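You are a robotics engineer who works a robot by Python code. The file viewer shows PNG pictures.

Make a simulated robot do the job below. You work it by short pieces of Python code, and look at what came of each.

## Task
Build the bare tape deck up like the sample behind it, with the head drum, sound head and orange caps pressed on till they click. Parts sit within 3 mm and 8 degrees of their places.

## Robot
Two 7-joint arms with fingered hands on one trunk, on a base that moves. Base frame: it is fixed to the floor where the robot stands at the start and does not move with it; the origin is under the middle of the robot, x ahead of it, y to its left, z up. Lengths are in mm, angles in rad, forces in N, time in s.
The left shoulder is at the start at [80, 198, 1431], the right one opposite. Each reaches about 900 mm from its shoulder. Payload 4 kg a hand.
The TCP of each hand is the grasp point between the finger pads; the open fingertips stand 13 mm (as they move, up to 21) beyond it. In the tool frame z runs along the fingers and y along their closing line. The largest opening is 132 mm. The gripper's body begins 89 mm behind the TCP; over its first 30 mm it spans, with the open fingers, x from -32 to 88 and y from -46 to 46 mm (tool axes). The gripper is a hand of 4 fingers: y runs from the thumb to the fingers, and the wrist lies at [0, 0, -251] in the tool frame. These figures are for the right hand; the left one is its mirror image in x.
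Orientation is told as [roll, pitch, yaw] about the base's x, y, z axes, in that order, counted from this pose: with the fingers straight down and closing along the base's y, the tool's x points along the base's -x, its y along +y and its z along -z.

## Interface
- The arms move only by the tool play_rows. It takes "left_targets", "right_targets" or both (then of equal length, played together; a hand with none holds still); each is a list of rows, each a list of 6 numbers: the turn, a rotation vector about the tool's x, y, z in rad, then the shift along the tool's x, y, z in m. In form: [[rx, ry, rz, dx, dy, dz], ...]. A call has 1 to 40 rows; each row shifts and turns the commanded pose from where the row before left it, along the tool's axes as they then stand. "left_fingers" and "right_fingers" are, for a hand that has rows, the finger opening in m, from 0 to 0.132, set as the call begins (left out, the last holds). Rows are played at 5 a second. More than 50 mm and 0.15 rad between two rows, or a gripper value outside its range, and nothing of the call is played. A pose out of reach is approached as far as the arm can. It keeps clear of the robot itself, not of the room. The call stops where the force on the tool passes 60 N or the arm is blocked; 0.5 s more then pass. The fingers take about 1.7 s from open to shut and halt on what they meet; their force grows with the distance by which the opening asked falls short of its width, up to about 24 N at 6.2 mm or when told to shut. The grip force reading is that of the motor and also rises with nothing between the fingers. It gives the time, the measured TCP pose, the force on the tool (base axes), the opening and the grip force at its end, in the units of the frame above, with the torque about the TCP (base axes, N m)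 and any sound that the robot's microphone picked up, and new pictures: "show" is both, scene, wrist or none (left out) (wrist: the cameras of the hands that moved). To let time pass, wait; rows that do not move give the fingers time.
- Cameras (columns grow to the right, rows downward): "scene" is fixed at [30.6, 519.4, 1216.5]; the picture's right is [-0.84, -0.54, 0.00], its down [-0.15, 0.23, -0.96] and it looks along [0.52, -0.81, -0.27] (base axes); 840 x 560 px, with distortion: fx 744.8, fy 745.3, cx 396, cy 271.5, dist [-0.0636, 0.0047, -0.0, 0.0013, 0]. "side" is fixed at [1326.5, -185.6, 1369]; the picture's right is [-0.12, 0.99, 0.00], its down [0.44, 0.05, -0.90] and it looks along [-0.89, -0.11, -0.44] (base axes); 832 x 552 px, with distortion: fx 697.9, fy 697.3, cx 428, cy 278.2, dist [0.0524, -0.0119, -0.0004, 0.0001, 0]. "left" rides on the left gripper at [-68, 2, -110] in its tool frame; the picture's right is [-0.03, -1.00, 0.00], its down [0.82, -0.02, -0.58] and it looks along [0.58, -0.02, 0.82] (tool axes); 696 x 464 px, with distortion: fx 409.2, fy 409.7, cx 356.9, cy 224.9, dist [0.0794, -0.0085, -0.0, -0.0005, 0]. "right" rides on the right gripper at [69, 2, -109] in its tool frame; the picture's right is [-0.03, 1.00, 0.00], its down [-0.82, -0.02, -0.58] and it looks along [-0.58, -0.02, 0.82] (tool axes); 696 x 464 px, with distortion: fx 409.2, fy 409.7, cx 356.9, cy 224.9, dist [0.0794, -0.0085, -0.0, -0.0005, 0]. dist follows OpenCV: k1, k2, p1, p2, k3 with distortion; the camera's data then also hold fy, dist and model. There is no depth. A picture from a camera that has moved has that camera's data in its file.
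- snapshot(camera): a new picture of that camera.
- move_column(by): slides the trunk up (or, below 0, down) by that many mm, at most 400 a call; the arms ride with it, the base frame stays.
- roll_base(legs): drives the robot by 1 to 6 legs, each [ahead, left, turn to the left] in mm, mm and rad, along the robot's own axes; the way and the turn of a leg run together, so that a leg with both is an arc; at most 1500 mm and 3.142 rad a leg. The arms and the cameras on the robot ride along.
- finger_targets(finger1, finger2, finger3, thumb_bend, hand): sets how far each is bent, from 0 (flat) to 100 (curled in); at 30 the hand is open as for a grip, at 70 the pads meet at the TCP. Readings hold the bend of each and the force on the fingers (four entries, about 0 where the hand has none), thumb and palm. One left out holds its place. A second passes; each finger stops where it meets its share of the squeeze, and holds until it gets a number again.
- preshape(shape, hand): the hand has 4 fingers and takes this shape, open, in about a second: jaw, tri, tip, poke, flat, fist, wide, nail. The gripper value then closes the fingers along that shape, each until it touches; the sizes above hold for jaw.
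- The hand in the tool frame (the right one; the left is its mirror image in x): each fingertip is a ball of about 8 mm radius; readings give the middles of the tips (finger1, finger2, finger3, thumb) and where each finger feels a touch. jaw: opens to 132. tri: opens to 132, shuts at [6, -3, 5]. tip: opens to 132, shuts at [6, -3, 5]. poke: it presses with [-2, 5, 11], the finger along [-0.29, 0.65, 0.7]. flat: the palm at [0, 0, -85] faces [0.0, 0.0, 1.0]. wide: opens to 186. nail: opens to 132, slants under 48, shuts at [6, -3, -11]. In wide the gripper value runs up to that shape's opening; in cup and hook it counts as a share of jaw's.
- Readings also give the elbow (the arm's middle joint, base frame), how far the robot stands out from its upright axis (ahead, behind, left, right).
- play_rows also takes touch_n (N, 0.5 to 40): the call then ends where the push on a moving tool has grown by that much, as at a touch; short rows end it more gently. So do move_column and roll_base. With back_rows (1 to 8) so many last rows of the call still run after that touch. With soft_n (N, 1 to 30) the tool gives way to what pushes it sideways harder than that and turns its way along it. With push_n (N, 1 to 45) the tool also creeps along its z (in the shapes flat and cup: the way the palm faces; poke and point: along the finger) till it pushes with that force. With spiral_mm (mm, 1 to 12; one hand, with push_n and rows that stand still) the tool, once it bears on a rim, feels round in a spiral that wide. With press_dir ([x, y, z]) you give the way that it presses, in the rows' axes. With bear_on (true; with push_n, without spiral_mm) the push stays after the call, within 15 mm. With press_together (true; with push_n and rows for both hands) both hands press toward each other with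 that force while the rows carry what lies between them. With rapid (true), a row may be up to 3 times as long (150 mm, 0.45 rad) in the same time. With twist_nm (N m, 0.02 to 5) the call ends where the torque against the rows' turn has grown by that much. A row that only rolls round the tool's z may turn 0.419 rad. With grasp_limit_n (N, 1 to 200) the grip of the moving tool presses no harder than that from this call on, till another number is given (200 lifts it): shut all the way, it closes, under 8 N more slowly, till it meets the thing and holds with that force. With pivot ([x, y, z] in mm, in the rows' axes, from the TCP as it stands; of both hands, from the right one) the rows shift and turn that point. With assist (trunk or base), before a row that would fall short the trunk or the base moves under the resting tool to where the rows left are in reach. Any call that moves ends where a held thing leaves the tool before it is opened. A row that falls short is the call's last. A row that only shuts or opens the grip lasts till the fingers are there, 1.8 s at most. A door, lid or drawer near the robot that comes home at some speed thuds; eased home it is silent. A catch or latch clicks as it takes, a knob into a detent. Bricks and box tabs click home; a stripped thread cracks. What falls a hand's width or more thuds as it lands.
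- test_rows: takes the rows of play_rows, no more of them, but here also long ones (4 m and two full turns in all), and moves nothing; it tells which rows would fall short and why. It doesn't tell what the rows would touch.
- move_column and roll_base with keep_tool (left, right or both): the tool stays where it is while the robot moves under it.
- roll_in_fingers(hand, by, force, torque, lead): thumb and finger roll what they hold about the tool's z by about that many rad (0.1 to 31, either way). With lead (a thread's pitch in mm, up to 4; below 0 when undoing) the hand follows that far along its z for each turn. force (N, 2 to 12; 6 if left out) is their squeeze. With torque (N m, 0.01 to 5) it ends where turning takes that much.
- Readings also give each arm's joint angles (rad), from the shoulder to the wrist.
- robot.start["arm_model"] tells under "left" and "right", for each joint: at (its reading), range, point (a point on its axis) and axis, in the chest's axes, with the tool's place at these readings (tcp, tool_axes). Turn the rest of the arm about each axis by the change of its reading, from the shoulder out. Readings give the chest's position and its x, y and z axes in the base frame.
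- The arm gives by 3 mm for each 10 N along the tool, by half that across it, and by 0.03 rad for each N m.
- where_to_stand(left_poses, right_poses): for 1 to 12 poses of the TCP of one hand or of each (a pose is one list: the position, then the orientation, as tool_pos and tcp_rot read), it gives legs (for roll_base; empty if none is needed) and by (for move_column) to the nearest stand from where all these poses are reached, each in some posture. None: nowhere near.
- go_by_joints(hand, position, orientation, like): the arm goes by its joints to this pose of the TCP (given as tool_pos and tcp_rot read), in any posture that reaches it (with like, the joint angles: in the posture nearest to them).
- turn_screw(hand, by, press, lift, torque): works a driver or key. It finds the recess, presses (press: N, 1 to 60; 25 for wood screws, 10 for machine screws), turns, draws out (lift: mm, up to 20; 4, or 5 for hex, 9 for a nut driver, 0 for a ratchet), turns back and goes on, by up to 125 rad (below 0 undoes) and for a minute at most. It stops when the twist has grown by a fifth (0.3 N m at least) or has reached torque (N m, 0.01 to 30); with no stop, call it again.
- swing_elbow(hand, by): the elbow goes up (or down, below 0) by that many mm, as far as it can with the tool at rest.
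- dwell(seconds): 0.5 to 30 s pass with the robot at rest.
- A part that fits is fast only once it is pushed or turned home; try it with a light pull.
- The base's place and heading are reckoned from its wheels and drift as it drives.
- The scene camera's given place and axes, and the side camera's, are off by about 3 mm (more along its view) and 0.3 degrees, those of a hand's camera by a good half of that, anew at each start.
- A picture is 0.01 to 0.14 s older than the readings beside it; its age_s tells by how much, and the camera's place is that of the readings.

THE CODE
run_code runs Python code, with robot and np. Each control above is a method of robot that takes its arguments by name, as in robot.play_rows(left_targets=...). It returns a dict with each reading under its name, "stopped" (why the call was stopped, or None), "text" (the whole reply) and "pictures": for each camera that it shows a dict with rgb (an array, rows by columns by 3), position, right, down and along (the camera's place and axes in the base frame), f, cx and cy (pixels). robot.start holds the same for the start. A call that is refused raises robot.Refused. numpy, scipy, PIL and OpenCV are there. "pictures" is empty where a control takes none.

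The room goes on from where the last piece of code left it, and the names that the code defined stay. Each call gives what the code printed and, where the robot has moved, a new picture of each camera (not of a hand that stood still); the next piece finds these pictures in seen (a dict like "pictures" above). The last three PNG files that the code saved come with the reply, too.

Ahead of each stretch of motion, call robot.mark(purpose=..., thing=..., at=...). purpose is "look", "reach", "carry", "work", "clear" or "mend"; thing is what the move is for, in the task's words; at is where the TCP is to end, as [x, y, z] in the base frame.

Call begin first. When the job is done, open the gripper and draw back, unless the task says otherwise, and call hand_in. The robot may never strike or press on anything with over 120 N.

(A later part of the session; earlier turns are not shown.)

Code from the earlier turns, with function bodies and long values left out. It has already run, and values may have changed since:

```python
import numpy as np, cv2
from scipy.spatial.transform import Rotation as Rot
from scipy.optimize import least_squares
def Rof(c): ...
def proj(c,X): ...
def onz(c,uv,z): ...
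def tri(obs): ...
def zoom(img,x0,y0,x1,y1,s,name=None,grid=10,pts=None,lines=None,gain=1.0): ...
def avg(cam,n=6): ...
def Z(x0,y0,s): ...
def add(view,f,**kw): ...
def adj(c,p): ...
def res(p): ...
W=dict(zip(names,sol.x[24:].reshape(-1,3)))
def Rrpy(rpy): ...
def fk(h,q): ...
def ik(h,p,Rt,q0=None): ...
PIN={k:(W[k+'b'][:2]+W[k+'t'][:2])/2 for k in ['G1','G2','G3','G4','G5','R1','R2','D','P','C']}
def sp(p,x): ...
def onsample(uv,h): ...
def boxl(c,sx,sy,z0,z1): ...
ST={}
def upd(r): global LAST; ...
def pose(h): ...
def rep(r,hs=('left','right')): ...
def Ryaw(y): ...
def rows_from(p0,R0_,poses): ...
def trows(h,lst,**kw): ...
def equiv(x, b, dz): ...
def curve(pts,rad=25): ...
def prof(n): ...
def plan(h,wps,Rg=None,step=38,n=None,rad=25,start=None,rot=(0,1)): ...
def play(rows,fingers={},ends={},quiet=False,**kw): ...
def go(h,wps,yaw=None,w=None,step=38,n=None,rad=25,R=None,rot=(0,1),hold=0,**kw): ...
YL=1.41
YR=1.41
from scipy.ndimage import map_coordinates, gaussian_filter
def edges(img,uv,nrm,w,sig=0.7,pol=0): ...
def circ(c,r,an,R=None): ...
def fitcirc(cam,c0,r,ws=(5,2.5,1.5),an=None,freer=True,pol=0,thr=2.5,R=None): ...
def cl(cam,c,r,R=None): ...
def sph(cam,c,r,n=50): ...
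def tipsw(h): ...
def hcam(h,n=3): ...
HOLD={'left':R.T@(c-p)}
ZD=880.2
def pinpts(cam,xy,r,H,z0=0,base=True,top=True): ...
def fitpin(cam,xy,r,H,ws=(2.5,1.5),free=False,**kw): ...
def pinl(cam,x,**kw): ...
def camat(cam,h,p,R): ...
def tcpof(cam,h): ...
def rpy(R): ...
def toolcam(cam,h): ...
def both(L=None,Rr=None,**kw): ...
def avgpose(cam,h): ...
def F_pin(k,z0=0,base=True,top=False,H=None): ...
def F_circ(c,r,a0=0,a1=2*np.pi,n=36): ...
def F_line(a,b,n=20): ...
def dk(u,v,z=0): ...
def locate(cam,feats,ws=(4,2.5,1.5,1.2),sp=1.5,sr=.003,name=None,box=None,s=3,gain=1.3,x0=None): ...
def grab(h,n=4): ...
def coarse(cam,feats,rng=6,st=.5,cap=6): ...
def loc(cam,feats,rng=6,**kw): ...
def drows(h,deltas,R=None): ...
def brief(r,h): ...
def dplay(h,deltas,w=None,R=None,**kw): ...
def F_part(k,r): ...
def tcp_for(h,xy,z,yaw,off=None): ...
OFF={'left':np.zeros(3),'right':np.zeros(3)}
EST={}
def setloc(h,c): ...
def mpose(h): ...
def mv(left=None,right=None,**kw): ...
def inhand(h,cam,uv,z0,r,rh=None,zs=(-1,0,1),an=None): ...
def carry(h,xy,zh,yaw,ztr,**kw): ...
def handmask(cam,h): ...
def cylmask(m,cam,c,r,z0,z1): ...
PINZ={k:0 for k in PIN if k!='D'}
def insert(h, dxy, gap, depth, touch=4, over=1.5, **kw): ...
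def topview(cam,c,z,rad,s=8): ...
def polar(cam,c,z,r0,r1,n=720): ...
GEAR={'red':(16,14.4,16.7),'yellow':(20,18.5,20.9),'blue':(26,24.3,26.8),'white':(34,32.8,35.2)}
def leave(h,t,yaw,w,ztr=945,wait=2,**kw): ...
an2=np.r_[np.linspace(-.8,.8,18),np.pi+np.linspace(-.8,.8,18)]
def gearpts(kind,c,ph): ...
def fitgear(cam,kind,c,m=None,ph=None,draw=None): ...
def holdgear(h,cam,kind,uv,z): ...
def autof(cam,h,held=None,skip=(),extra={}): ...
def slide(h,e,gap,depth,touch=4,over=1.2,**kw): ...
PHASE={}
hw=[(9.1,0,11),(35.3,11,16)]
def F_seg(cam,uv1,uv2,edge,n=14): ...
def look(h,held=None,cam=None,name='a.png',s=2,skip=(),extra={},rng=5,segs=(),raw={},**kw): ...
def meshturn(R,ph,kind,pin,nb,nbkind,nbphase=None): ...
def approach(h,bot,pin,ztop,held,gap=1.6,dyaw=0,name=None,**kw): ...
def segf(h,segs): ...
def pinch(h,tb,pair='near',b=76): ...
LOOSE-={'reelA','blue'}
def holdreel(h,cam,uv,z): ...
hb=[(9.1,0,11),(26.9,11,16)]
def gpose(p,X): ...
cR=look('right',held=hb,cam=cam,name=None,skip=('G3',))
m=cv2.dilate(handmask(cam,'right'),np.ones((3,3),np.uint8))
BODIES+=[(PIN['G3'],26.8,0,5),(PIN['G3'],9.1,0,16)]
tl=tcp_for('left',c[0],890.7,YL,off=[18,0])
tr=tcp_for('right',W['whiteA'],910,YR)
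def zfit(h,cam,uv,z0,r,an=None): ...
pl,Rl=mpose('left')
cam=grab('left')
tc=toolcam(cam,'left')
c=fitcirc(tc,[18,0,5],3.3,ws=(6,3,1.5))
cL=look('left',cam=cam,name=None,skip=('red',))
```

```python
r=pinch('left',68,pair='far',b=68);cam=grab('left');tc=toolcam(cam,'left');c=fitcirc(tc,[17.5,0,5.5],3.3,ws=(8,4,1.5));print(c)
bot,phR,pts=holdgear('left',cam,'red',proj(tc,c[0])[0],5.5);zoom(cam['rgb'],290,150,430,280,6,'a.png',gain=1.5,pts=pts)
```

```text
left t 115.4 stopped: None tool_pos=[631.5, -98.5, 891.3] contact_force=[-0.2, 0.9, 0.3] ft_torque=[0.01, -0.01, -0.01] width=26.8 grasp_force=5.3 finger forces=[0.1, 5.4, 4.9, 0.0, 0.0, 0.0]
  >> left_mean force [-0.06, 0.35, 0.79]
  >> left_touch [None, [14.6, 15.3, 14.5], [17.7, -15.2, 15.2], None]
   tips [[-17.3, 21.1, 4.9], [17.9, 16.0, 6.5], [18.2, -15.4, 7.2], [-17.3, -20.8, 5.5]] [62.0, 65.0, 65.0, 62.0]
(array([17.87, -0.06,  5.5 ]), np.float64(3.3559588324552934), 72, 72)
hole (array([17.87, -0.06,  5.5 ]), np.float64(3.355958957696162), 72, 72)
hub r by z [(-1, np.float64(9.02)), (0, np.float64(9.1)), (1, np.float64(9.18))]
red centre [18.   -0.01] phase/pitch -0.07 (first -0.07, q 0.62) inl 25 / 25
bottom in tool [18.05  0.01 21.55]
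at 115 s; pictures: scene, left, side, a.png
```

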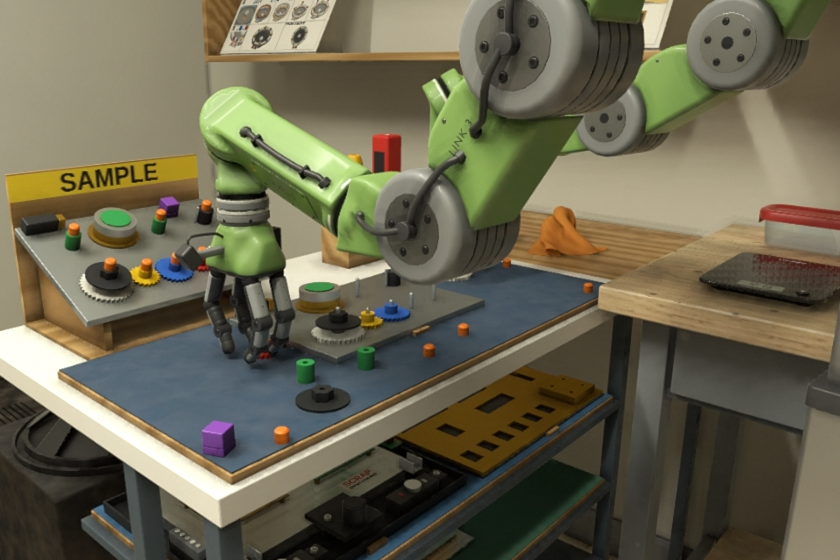

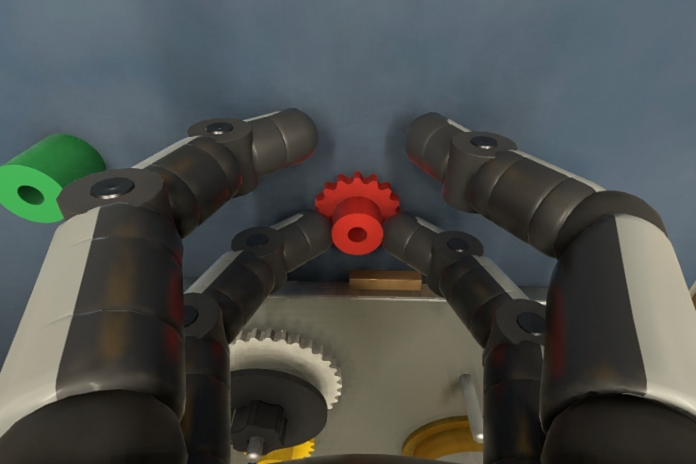

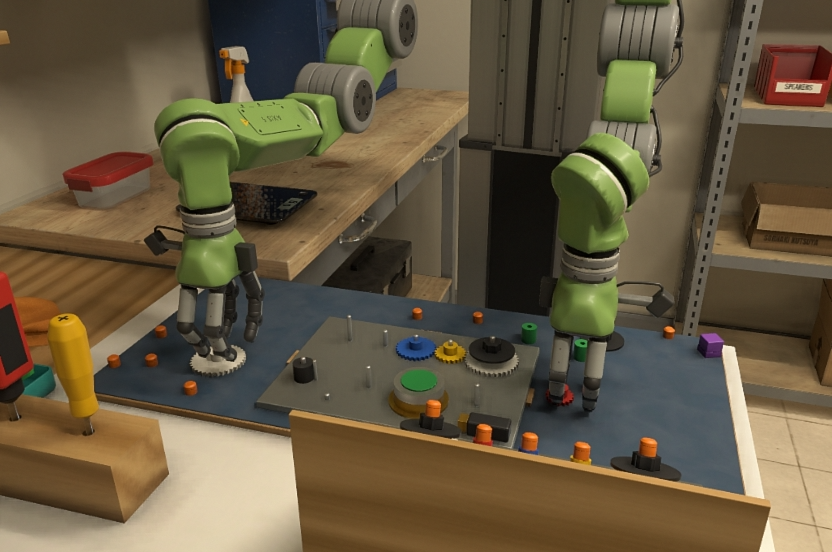

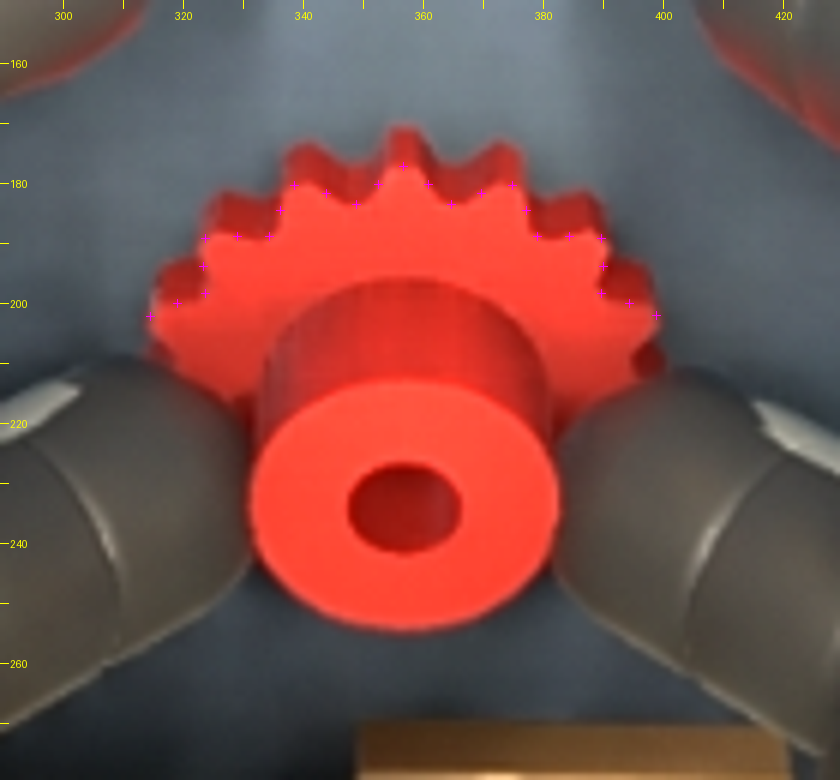

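```python
pl,Rl=mpose('left')
robot.mark(purpose='mend',thing='red gear',at=(pl+[0,0,1.6]).round().tolist())
r=mv(left=dict(wps=[pl+[0,0,1.6]],n=2,wait=2,w=27))
r=pinch('left',68,pair='far',b=68);cam=grab('left');tc=toolcam(cam,'left');c=fitcirc(tc,[18,0,7],3.3,ws=(8,4,1.5));print(c)
bot,phR,pts=holdgear('left',cam,'red',proj(tc,c[0])[0],7)
```

```text
left t 117.1 stopped: None tool_pos=[630.8, -99.2, 892.0] contact_force=[0.3, -0.5, 0.4] ft_torque=[0.01, -0.02, 0.02] width=27.4 grasp_force=0.0 finger forces=[0.0, 0.0, 0.1, 0.0, 0.0, 0.0]
   tips [[-17.3, 21.1, 4.9], [18.8, 22.3, 6.7], [18.2, -21.9, 5.6], [-17.7, -22.0, 4.6]] read+off-aim [ 0.4 -0.2 -0.6] j [ 0.08  0.23  0.15  1.51  2.23  2.41 -0.87]
left t 118.4 stopped: None tool_pos=[632.0, -99.5, 893.7] contact_force=[0.2, 0.5, 1.5] ft_torque=[0.0, 0.02, 0.01] width=28.0 grasp_force=5.0 finger forces=[0.0, 5.2, 4.9, 0.0, 0.0, 0.0]
  >> left_mean force [0.17, 0.07, 0.64]
  >> left_touch [None, [19.5, 9.7, 7.9], [17.3, -8.1, 6.3], None]
   tips [[-17.3, 21.1, 4.9], [17.5, 14.0, 6.8], [17.7, -13.6, 5.8], [-17.7, -22.0, 4.6]] [62.0, 66.0, 66.0, 61.0]
(array([17.93, -0.44,  7.  ]), np.float64(3.3533480195828966), 72, 72)
hole (array([17.93, -0.44,  7.  ]), np.float64(3.3533476436300123), 72, 72)
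hub r by z [(-1, np.float64(9.01)), (0, np.float64(9.09)), (1, np.float64(9.17))]
red centre [18.03 -0.42] phase/pitch -0.10 (first -0.10, q 0.59) inl 26 / 26
bottom in tool [18.07 -0.41 23.05]
at 118 s; pictures: scene, side
```

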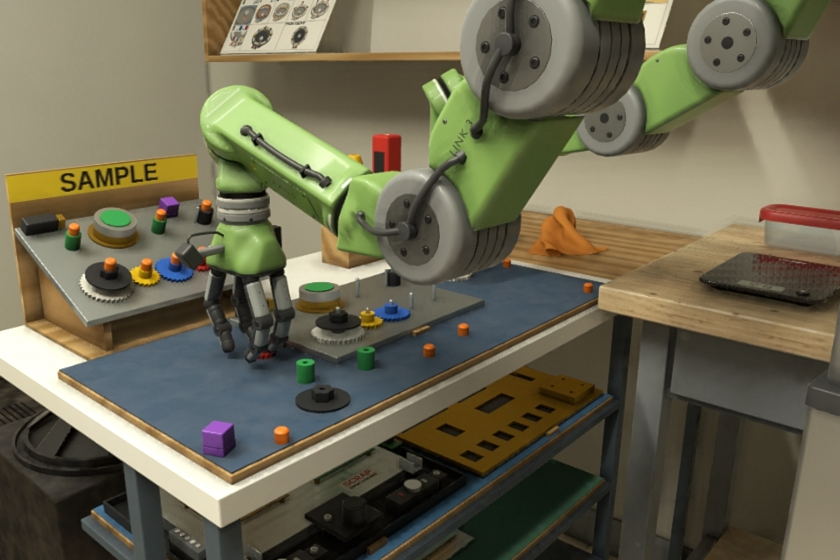

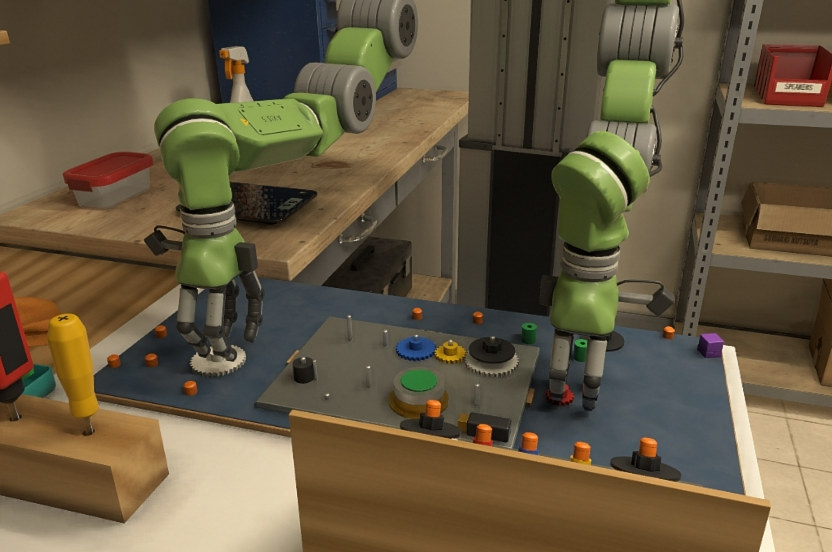

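```python
LOOSE-={'red'}
dy=meshturn(Ryaw(YL),phR,'red','G4','G3','blue')
s,t=carry('left',PIN['G4'],ZD+23.2+6+23,YL+dy,948)
robot.mark(purpose='carry',thing='red gear',at=t.round().tolist())
r=mv(left=s)
cam=grab('left');uv=proj(toolcam(cam,'left'),HOLD['left'])[0];bot,phR,pts=holdgear('left',cam,'red',uv,6.8)
hred=[(9.1,0,11),(16.8,11,16)]
cL=look('left',held=hred,cam=cam);pl,Rl=EST['left'];print('bottom',pl+Rl@bot,'pin',PIN['G4'])
m=cv2.dilate(handmask(cam,'left'),np.ones((3,3),np.uint8));cylmask(m,cL,PIN['G3'],9.8,ZD+5,ZD+16);cylmask(m,toolcam(cam,'left'),HOLD['left'],18,17,23)
c,ph,_=fitgear(cL,'blue',[*PIN['G3'],ZD+4.8],m);dy=meshturn(Rl,phR,'red','G4','G3','blue',ph)
print(fitpin(cL,PIN['G4'],2.75,10,top=False))
```

```text
mesh error in pitches 0.03 turn 0.011
left t 121.4 stopped: None tool_pos=[556.3, -322.6, 931.3] contact_force=[0.5, -0.6, 0.7] ft_torque=[-0.02, -0.02, 0.0] width=28.0 grasp_force=5.3 finger forces=[0.1, 5.2, 5.4, 0.0, 0.0, 0.0]
  >> left_touch [None, [19.1, 8.1, 6.4], [17.9, -9.3, 6.0], None]
   tips [[-17.3, 21.1, 4.9], [17.7, 13.9, 5.6], [17.7, -13.6, 5.8], [-17.7, -22.0, 4.6]] read+off-aim [ 0.6   1.12 -0.46] j [-0.44  0.38  0.13  1.44  2.12  2.55 -0.46]
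hole (array([17.92, -0.45,  6.8 ]), np.float64(3.3581615355500016), 72, 72)
hub r by z [(-1, np.float64(9.02)), (0, np.float64(9.1)), (1, np.float64(9.17))]
red centre [18.06 -0.56] phase/pitch -0.18 (first -0.16, q 0.31) inl 24 / 24
bottom in tool [18.11 -0.61 22.85]
coarse [-0.5 -2.5  0. ]
locate [-0.16 -2.55  0.06] [ 1.35 -0.   -2.99] {'G3': '6/8', 'G5': '53/66', 'R2': '11/14', 'whiteA': '22/22', 'eR': '15/15'}
left TCP in map [ 553.35 -323.52  931.39] rpy mrad [   6.   -6. 1418.] map-read [-2.95 -0.92  0.09]
bottom [ 551.08 -341.35  908.43] pin [ 550.94 -339.98]
blue centre [ 557.83 -298.7 ] phase/pitch 0.29 (first 0.30, q 0.63) inl 75 / 78
mesh error in pitches -0.13 turn -0.051
(array([ 550.75, -340.06,    2.75,   10.  ]), 13, 25)
at 121 s; pictures: scene, left, side, a.png
```

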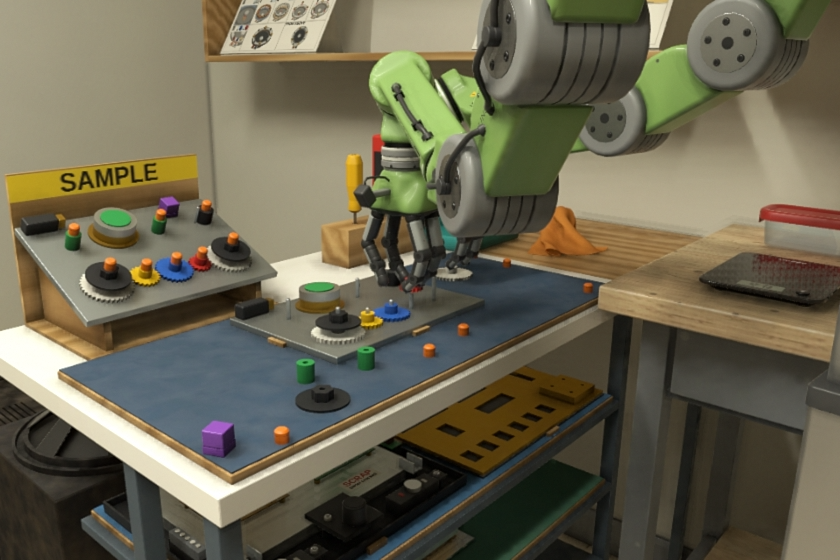

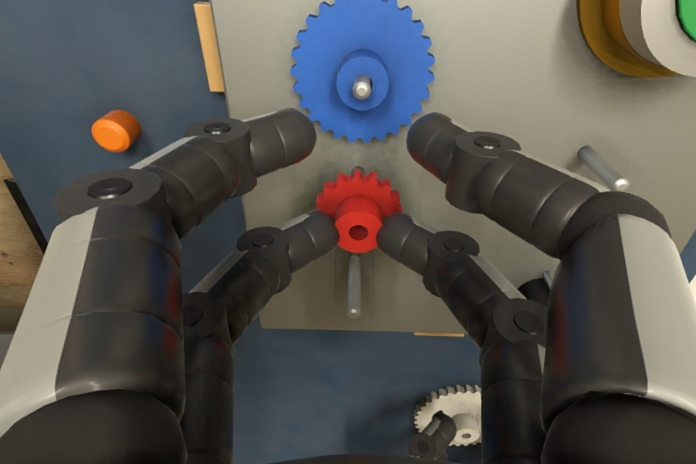

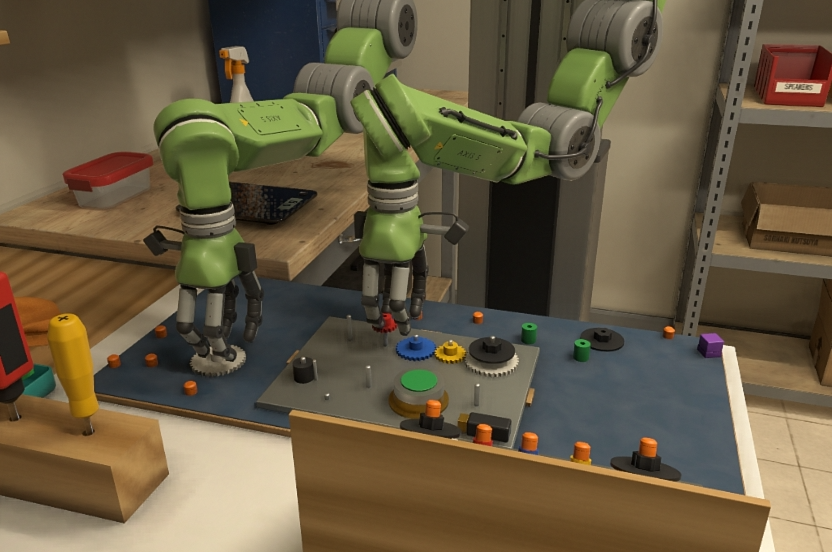

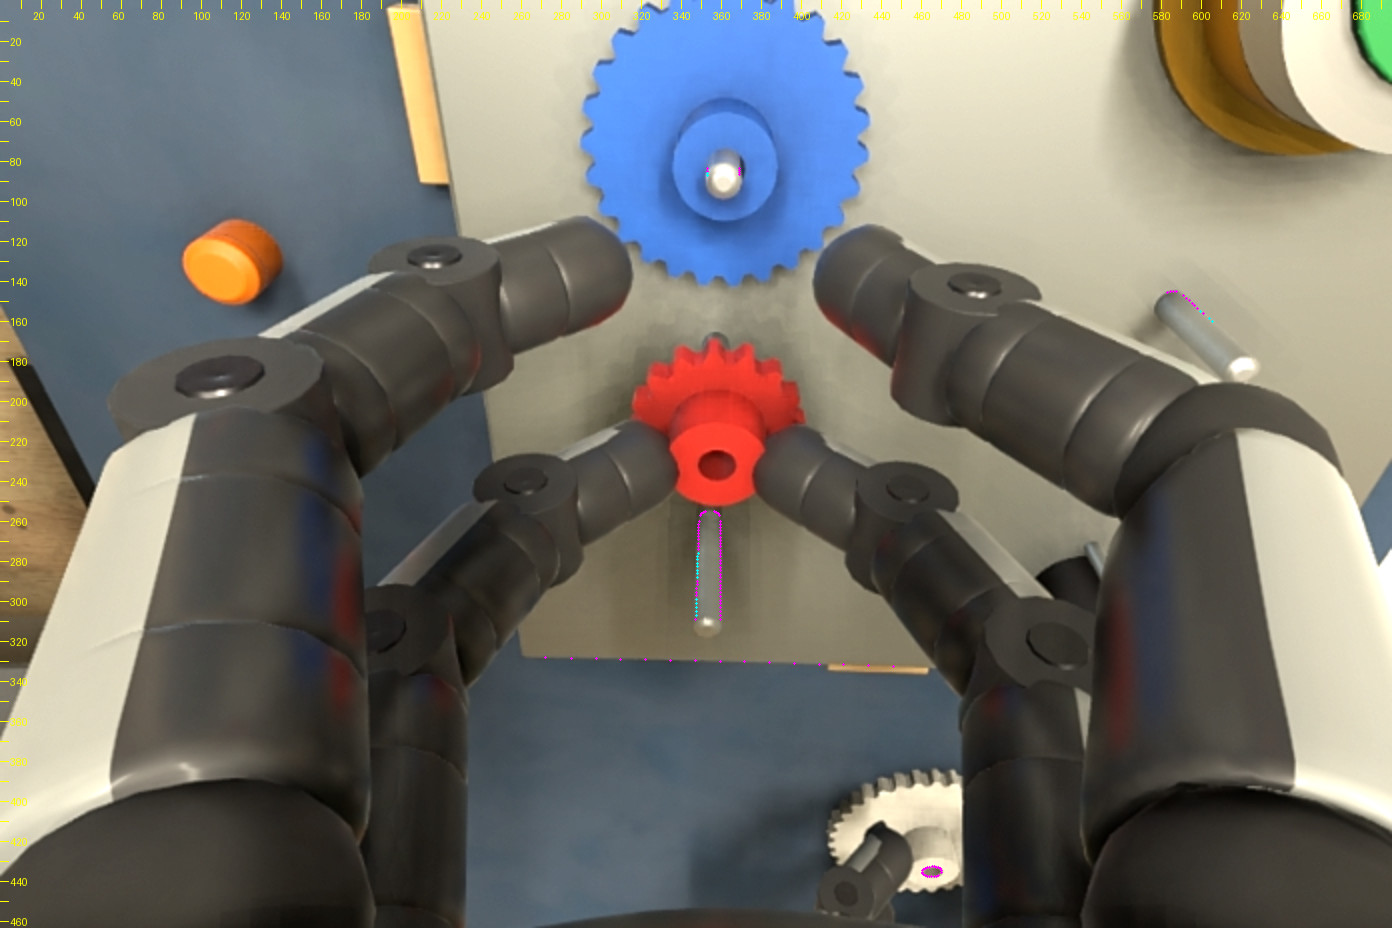

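```python
PHASE['G3']=ph
robot.mark(purpose='carry',thing='red gear',at=[556,-321,903])
e,g=approach('left',bot,PIN['G4']-[.1,.3],ZD+23.2,hred,gap=1.8,dyaw=-.045)
e=e+[.1,.3]
if np.linalg.norm(e)<1.8: r=slide('left',e*.65,g,23.2)
```

```text
left t 122.3 stopped: None tool_pos=[557.3, -323.1, 928.6] contact_force=[-0.5, -0.4, -0.2] ft_torque=[0.0, -0.02, -0.03] width=28.0 grasp_force=5.4 finger forces=[0.1, 5.4, 5.3, 0.0, 0.0, 0.0]
  >> left_touch [None, [19.2, 7.8, 5.8], [18.4, -9.1, 6.3], None]
   tips [[-17.3, 21.1, 4.9], [17.7, 13.9, 5.6], [17.7, -13.6, 5.8], [-17.7, -22.0, 4.6]] read+off-aim [ 0.43 -1.45  0.53] j [-0.44  0.37  0.13  1.45  2.14  2.53 -0.48]
coarse [1. 0. 0.]
locate [0.4  0.16 1.14] [ 1.88 -1.63  0.8 ] {'G3': '5/8', 'G5': '46/69', 'R2': '33/42', 'eR': '14/15', 'eN': '5/5'}
left TCP in map [ 554.05 -322.58  928.55] rpy mrad [   2.    0. 1375.] map-read [-3.25  0.52 -0.05]
left to correct [-0.23  0.18] gap 2.3
t 124.6 stopped: None tool_pos=[556.6, -322.9, 901.7] contact_force=[-0.9, -0.9, 2.2] ft_torque=[-0.03, 0.05, -0.01] width=28.0 grasp_force=6.5 finger forces=[0.0, 6.6, 5.7, 0.0, 0.0, 0.1]
  >> left_touch [None, [19.4, 8.3, 6.9], [18.1, -9.1, 5.8], None]
went down 26.9 of 25.5 rows 10
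at 125 s; pictures: scene, left, side
```

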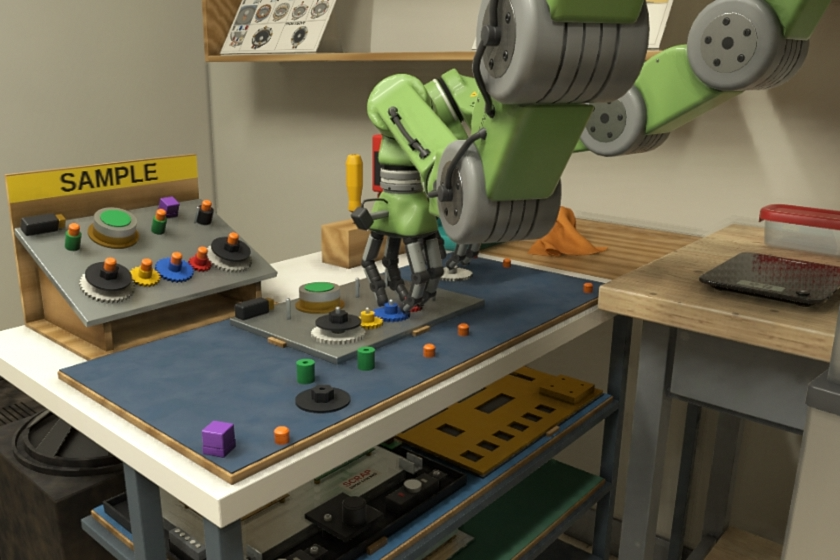

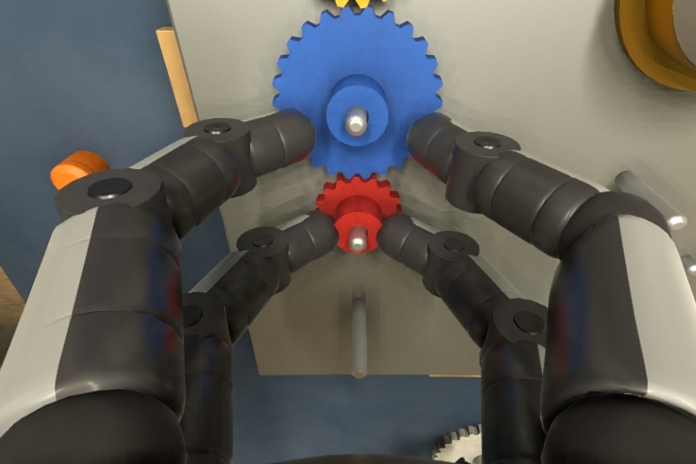

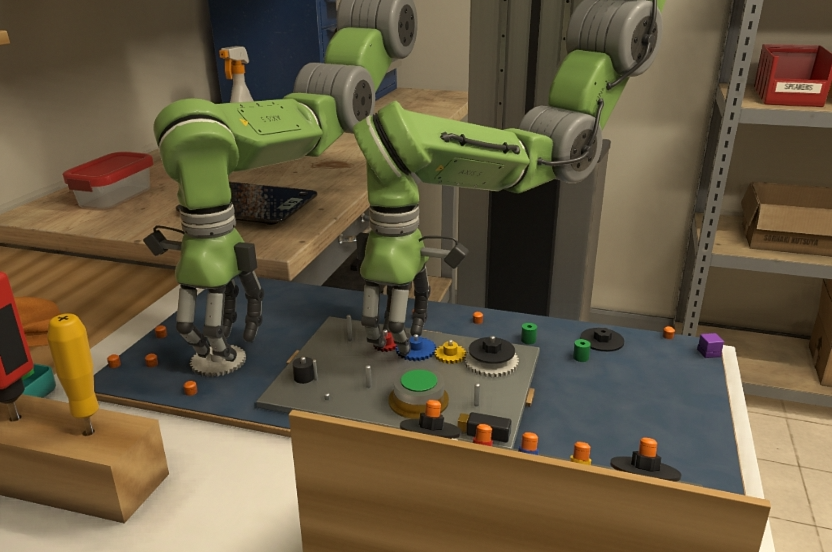

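```python
cam=grab('left');cL=look('left',held=hred,cam=cam,name=None,skip=('G4',))
m=cv2.dilate(handmask(cam,'left'),np.ones((3,3),np.uint8));cylmask(m,cL,PIN['G4'],9.8,ZD+5,ZD+16)
c,PHASE['G4'],_=fitgear(cL,'red',[*PIN['G4'],ZD+4.8],m)
PINZ['G4']=16;BODIES+=[(PIN['G4'],16.7,0,5),(PIN['G4'],9.1,0,16)]
cR=look('right',name=None);c=fitcirc(cR,W['whiteA'],3.1,ws=(3,1.5));print(c,fitcirc(cR,c[0],9.05,ws=(2,1.5)))
tl=tcp_for('left',W['greenA'],916,YL);tr=tcp_for('right',c[0],891.7,YR)
robot.mark(purpose='clear',thing='red gear',at=tl.round().tolist())
r=mv(left=leave('left',tl,YL,32,ztr=942),right=dict(wps=[tr+[0,0,9],tr],yaw=YR,step=7,rad=6,wait=8),grasp_limit_n=16)
cam=grab('right');tc=toolcam(cam,'right');c=fitcirc(tc,[18,0,5.4],3.1,ws=(8,4,2));print('white in tool',c,zfit('right',cam,proj(tc,c[0])[0],5.4,9.05,an2))
```

```text
coarse [ 0.  -1.5  0. ]
locate [ 0.02 -1.22  0.53] [ 0.95 -1.07 -0.22] {'G3': '5/8', 'G5': '44/69', 'R2': '24/29', 'eR': '14/16', 'eN': '6/6'}
left TCP in map [ 553.92 -323.08  901.91] rpy mrad [   3.   -1. 1375.] map-read [-2.68 -0.18  0.21]
red centre [ 550.75 -340.38] phase/pitch -0.31 (first -0.31, q 0.59) inl 25 / 26
coarse [-1.   0.5  0. ]
locate [-0.86  0.93  0.04] [-1.78  0.5  -0.57] {'R2': '17/17', 'P': '5/8', 'C': '3/6', 'S': '20/21', 'whiteA': '13/24', 'eR': '3/13', 'eF': '5/6'}
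right TCP in map [ 602.25 -534.82  907.58] rpy mrad [  -8.   -4. 1413.] map-read [-2.05 -1.22 -0.02]
(array([ 600.01, -550.76,  886.25]), np.float64(3.246128556708703), 72, 72) (array([ 600.02, -550.78,  886.25]), np.float64(9.05437678715096), 71, 72)
left t 128.6 stopped: None tool_pos=[531.5, -97.8, 913.6] contact_force=[-0.8, -1.2, 0.4] ft_torque=[0.0, 0.0, 0.0] width=32.7 grasp_force=0.0 finger forces=[0.1, 0.0, 0.0, 0.1, 0.1, 0.0]
   tips [[-18.3, 22.5, 5.2], [18.2, 23.9, 5.0], [18.7, -23.5, 5.0], [-18.7, -24.5, 5.3]] read+off-aim [ 0.1   2.59 -2.19] j [ 0.02 -0.15  0.38  1.77  2.    2.69 -1.04]
right t 128.6 stopped: None tool_pos=[608.2, -529.8, 891.4] contact_force=[-0.4, -0.6, 0.0] ft_torque=[-0.03, 0.01, 0.0] width=31.0 grasp_force=0.1 finger forces=[0.0, 0.1, 0.1, 0.0, 0.1, 0.1]
   tips [[17.9, 23.2, 5.2], [-18.0, 23.5, 5.1], [-18.4, -23.6, 4.6], [17.4, -23.6, 5.1]] read+off-aim [ 3.25  1.97 -0.32] j [-0.01  0.51  0.26  0.91  2.45  2.06 -0.8 ]
white in tool (array([19.38,  1.29,  5.4 ]), np.float64(3.249326046778049), 72, 72) [19.73  1.33  4.58  9.05 31.  ]
at 129 s; pictures: scene, right, left, side
```

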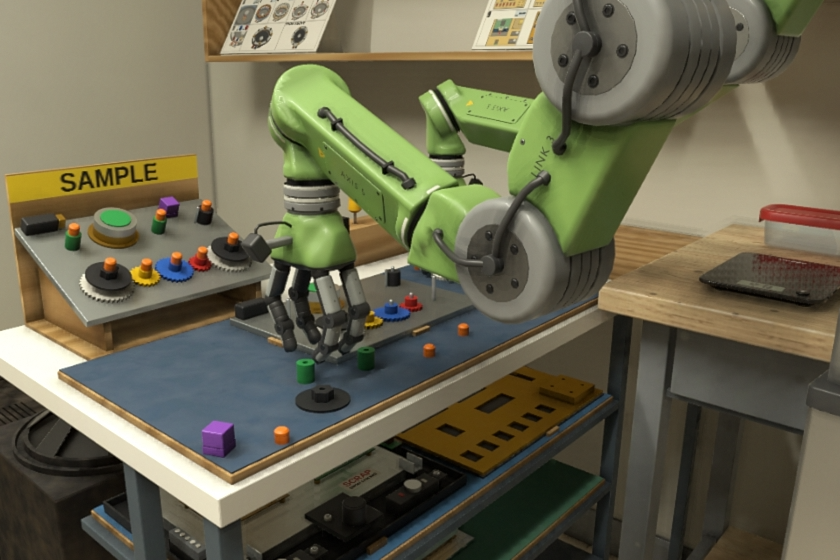

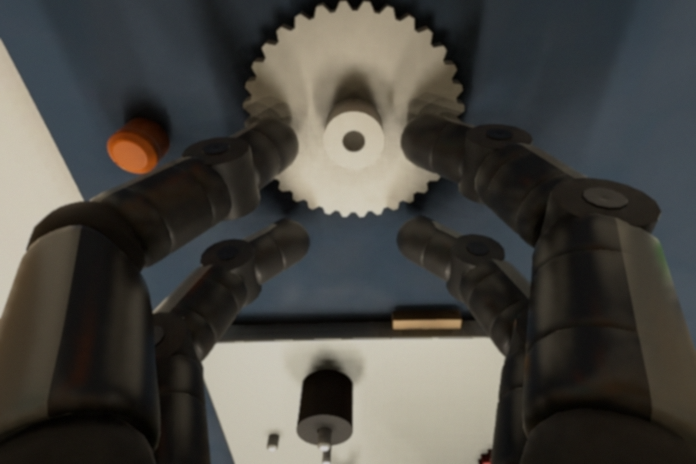

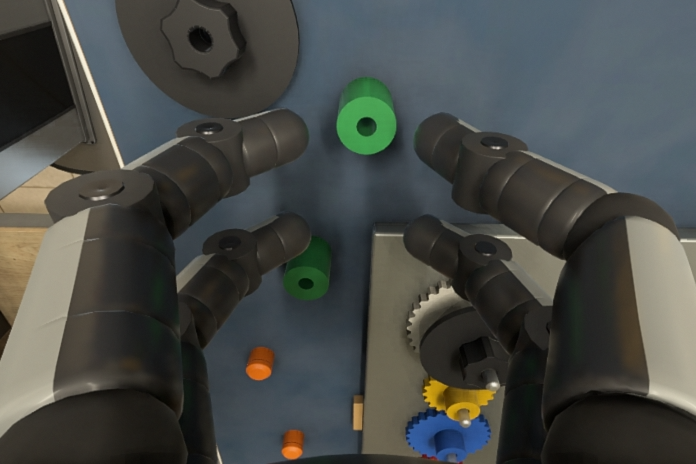

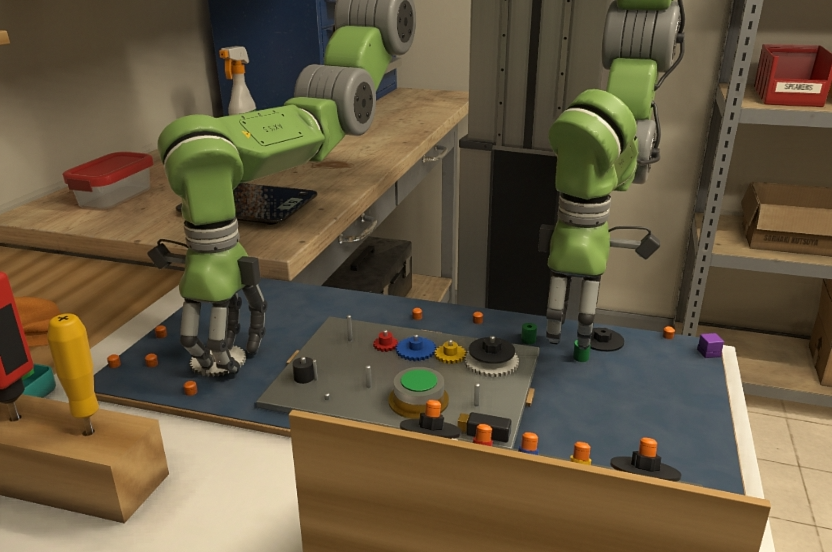

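```python
robot.mark(purpose='reach',thing='white reel gear',at=pose('right')[0].round().tolist())
r=pinch('right',66.5);LOOSE-={'whiteA'}
cam=grab('right');tc=toolcam(cam,'right');c=fitcirc(tc,[19.4,1.5,5.3],3.1,ws=(9,5,2))
botR,phW,pts=holdgear('right',cam,'white',proj(tc,c[0])[0],5.3)
ff=ST['right_finger forces'];tch=r['right_touch']
if min(ff[0],ff[4])>3 and abs(HOLD['right'][0]-19)<1.3 and max(tch[0][2],tch[3][2])<8:
    dy=meshturn(Ryaw(YR),phW,'white','G5','G4','red');EST.pop('right');OFF['right']=np.array([-4.,-2,0])
    s,t=carry('right',PIN['G5'],ZD+37.3+6+21.4,YR+dy,947)
    robot.mark(purpose='carry',thing='white reel gear',at=t.round().tolist())
    r=mv(right=s)
    cam=grab('right');botR,phW,pts=holdgear('right',cam,'white',proj(tc,HOLD['right'])[0],5.3)
    cR=look('right',held=hw,cam=cam);pr,Rr=EST['right'];print('bottom',pr+Rr@botR,'pin',PIN['G5']);dy=meshturn(Rr,phW,'white','G5','G4','red')
```

```text
right t 129.9 stopped: None tool_pos=[607.6, -529.6, 893.3] contact_force=[0.3, 0.0, 1.3] ft_torque=[-0.05, -0.05, 0.0] width=13.4 grasp_force=6.7 finger forces=[6.0, 0.0, 0.1, 0.1, 6.6, 0.0]
  >> right_mean force [-0.39, 0.1, 0.85]
  >> right_touch [[17.9, 7.1, 3.4], None, None, [18.3, -11.0, 6.3]]
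   tips [[17.9, 12.7, 2.5], [-18.0, 23.5, 5.1], [-18.4, -23.6, 4.6], [18.1, -15.3, 5.7]] [68.0, 61.0, 61.0, 66.0]
hole (array([19.81,  1.79,  5.3 ]), np.float64(3.416490395564106), 15, 72)
hub r by z [(-1, np.float64(8.94)), (0, np.float64(9.03)), (1, np.float64(9.1))]
white centre [19.75  1.34] phase/pitch 0.36 (first 0.31, q 0.34) inl 27 / 30
bottom in tool [19.72  1.15 21.35]
mesh error in pitches -0.22 turn -0.041
right t 132.0 stopped: None tool_pos=[555.7, -371.3, 943.1] contact_force=[1.1, -0.3, 0.5] ft_torque=[0.02, -0.03, -0.01] width=13.2 grasp_force=6.3 finger forces=[6.0, 0.0, 0.0, 0.0, 6.0, 0.0]
  >> right_touch [[18.0, 7.4, 3.2], None, None, [19.6, -8.7, 5.3]]
   tips [[17.9, 12.7, 2.5], [-18.0, 23.5, 5.1], [-18.4, -23.6, 4.6], [18.1, -15.3, 5.7]] read+off-aim [ 3.01 -2.73 -1.8 ] j [-0.32  0.15  0.56  1.22  2.16  2.5  -0.74]
hole (array([20.55,  1.96,  5.3 ]), np.float64(3.8727575729783807), 14, 72)
hub r by z [(-1, np.float64(9.25)), (0, np.float64(9.3)), (1, np.float64(9.4))]
white centre [20.25  1.98] phase/pitch -0.33 (first -0.44, q 0.15) inl 30 / 32
bottom in tool [20.13  1.99 21.35]
coarse [-0.5  0.5  0. ]
locate [-0.65  0.7   1.  ] [-2.54  1.81 -0.36] {'G1': '5/8', 'G2': '2/8', 'G3': '2/8', 'R1': '54/54', 'P': '2/8', 'C': '21/29', 'S': '13/21', 'eL': '16/17', 'eN': '12/12'}
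right TCP in map [ 551.24 -371.85  945.05] rpy mrad [   2.   -1. 1369.] map-read [-4.46 -0.55  1.95]
bottom [ 545.22 -391.15  923.69] pin [ 542.96 -389.62]
mesh error in pitches 0.30 turn 0.056
at 132 s; pictures: scene, right, side, a.png
```

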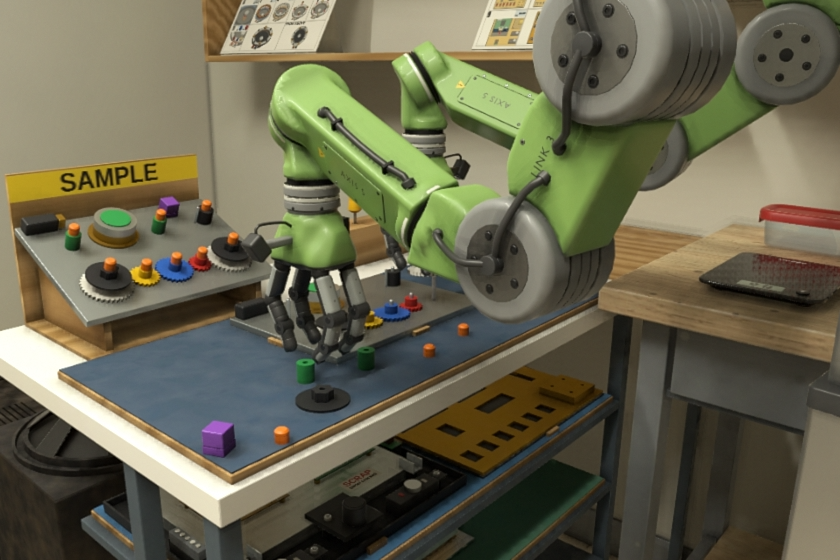

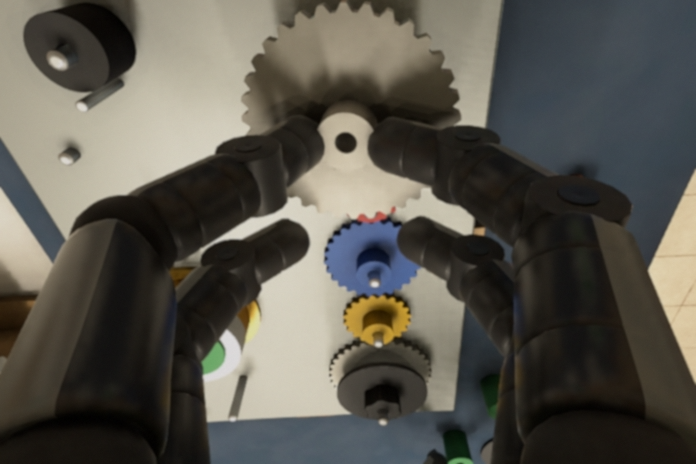

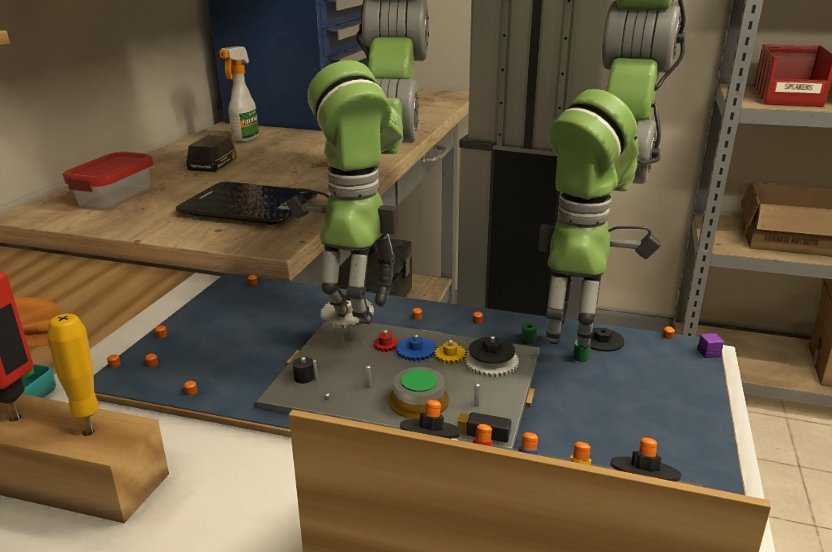

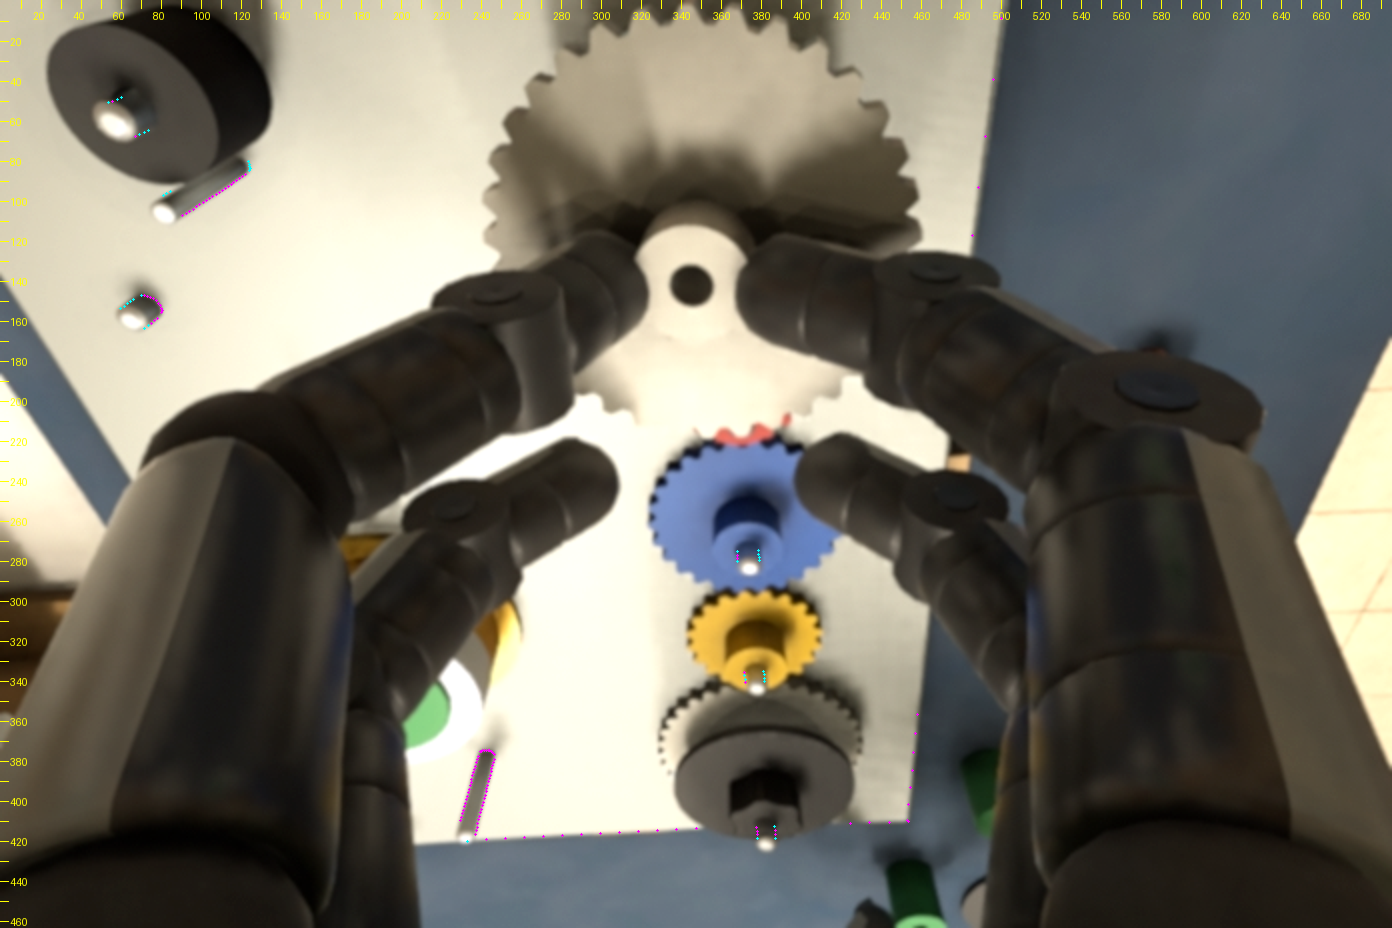

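```python
def findhole(cam,uv,win=22,r=10):
    g=cam['rgb'].astype(np.float32).sum(2);y,x=np.mgrid[-16:17,-16:17];d=np.hypot(x,y)
    k=(d<r-2)*-1./(d<r-2).sum()+((d>r+2)&(d<r+6))/((d>r+2)&(d<r+6)).sum()
    s=cv2.filter2D(np.log(g+20),-1,k.astype(np.float32));u,v=np.round(uv).astype(int);w=s[v-win:v+win,u-win:u+win];j,i=np.unravel_index(w.argmax(),w.shape)
    return np.array([u-win+i,v-win+j],float)
uv=findhole(cam,(350,142));print(uv)
botR,phW,pts=holdgear('right',cam,'white',uv,5.3);print('bottom',pr+Rr@botR,'pin',PIN['G5']);dy=meshturn(Rr,phW,'white','G5','G4','red')
zoom(cam['rgb'],230,0,470,230,4,'a.png',gain=1.2,pts=pts)
```

```text
[345. 142.]
hole (array([19.02, -1.08,  5.3 ]), np.float64(3.2019012618036133), 72, 72)
hub r by z [(-1, np.float64(9.0)), (0, np.float64(9.07)), (1, np.float64(9.15))]
white centre [18.65 -0.57] phase/pitch 0.02 (first 0.03, q 0.30) inl 41 / 43
bottom in tool [18.5  -0.35 21.35]
bottom [ 547.84 -390.02  923.69] pin [ 542.96 -389.62]
mesh error in pitches -0.34 turn -0.063
at 132 s; pictures: a.png
```

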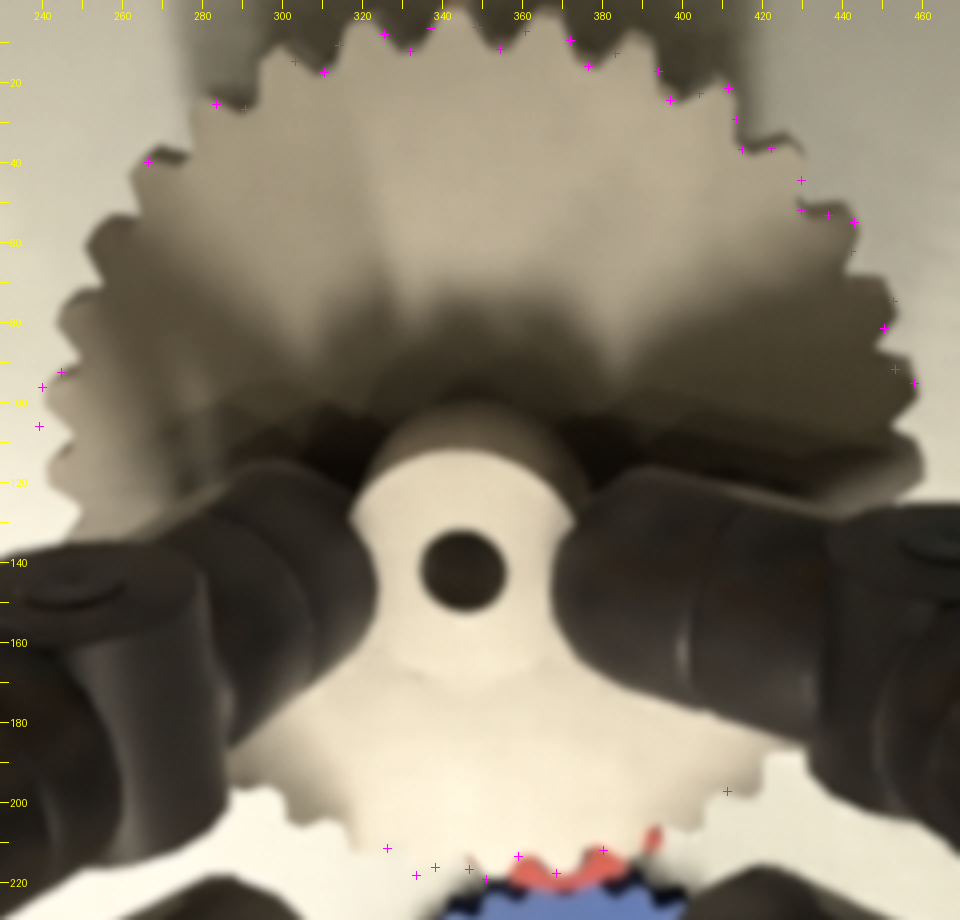

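```python
def gear6(h,cam,kind,top,ph,name=None,rolls=(-.12,-.06,0,.06,.12)):
    tc=toolcam(cam,h);m=handmask(cam,h);uvh=proj(tc,top)[0];N=GEAR[kind][0];best=None
    m2=m.copy();cylmask(m2,tc,top,9.6,top[2],top[2]+11)
    g=np.stack([gaussian_filter(cam['rgb'][...,i].astype(float),.6) for i in range(3)],-1)
    def model(p):
        P_,T=gearpts(kind,np.array([0,0,11.25]),p[5]);R=Rot.from_rotvec([p[3],p[4],0]).as_matrix();return P_@R.T+p[:3],T@R.T
    for rx in rolls:
      for dp in (-.25,0,.25):
        p=np.r_[top,rx,0,ph+dp*2*np.pi/N]
        for w in (3,2,1.5):
            P_,T=model(p);uv=proj(tc,P_);tg=proj(tc,P_+.05*T)-uv;tg/=np.linalg.norm(tg,axis=1)[:,None];nrm=tg[:,::-1]*[1,-1]
            e,gr=edges(cam['rgb'],uv,nrm,w,sig=.5);ui=np.clip(uv.round().astype(int),0,[695,463]);ok=(m2[ui[:,1],ui[:,0]]==0)&(gr>2)
            def f(q):
                d=((proj(tc,model(q)[0])-e)*nrm).sum(1)[ok]
                return np.r_[np.sign(d)*np.sqrt(np.log1p((d/.7)**2)),5*(proj(tc,q[:3])[0]-uvh),(q[2]-top[2])/1.]
            p=least_squares(f,p,x_scale=[1,1,1,.03,.03,.03],max_nfev=15).x
        d=((proj(tc,model(p)[0])-e)*nrm).sum(1)[ok];sc=(abs(d)<.8).sum()
        if best is None or sc>best[0]:best=(sc,p,ok)
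    sc,p,ok=best;b=gpose(p,[0,0,16.05])[0];print('gear6',p.round(3).tolist(),sc,'/',ok.sum(),'bottom',b)
    if name: zoom(cam['rgb'],230,0,470,230,4,name,gain=1.2,pts=proj(tc,model(p)[0]))
    return p,b
p6,botR=gear6('right',cam,'white',HOLD['right'],phW,'a.png');print('bottom',pr+Rr@botR,'pin',PIN['G5']);dy=meshturn(Rr,p6[5],'white','G5','G4','red')
```

```text
gear6 [18.543, -1.162, 6.433, -0.084, -0.01, -0.01] 76 / 84 bottom [18.38  0.18 22.43]
bottom [ 547.34 -389.8   922.61] pin [ 542.96 -389.62]
mesh error in pitches -0.42 turn -0.077
at 132 s; pictures: a.png
```

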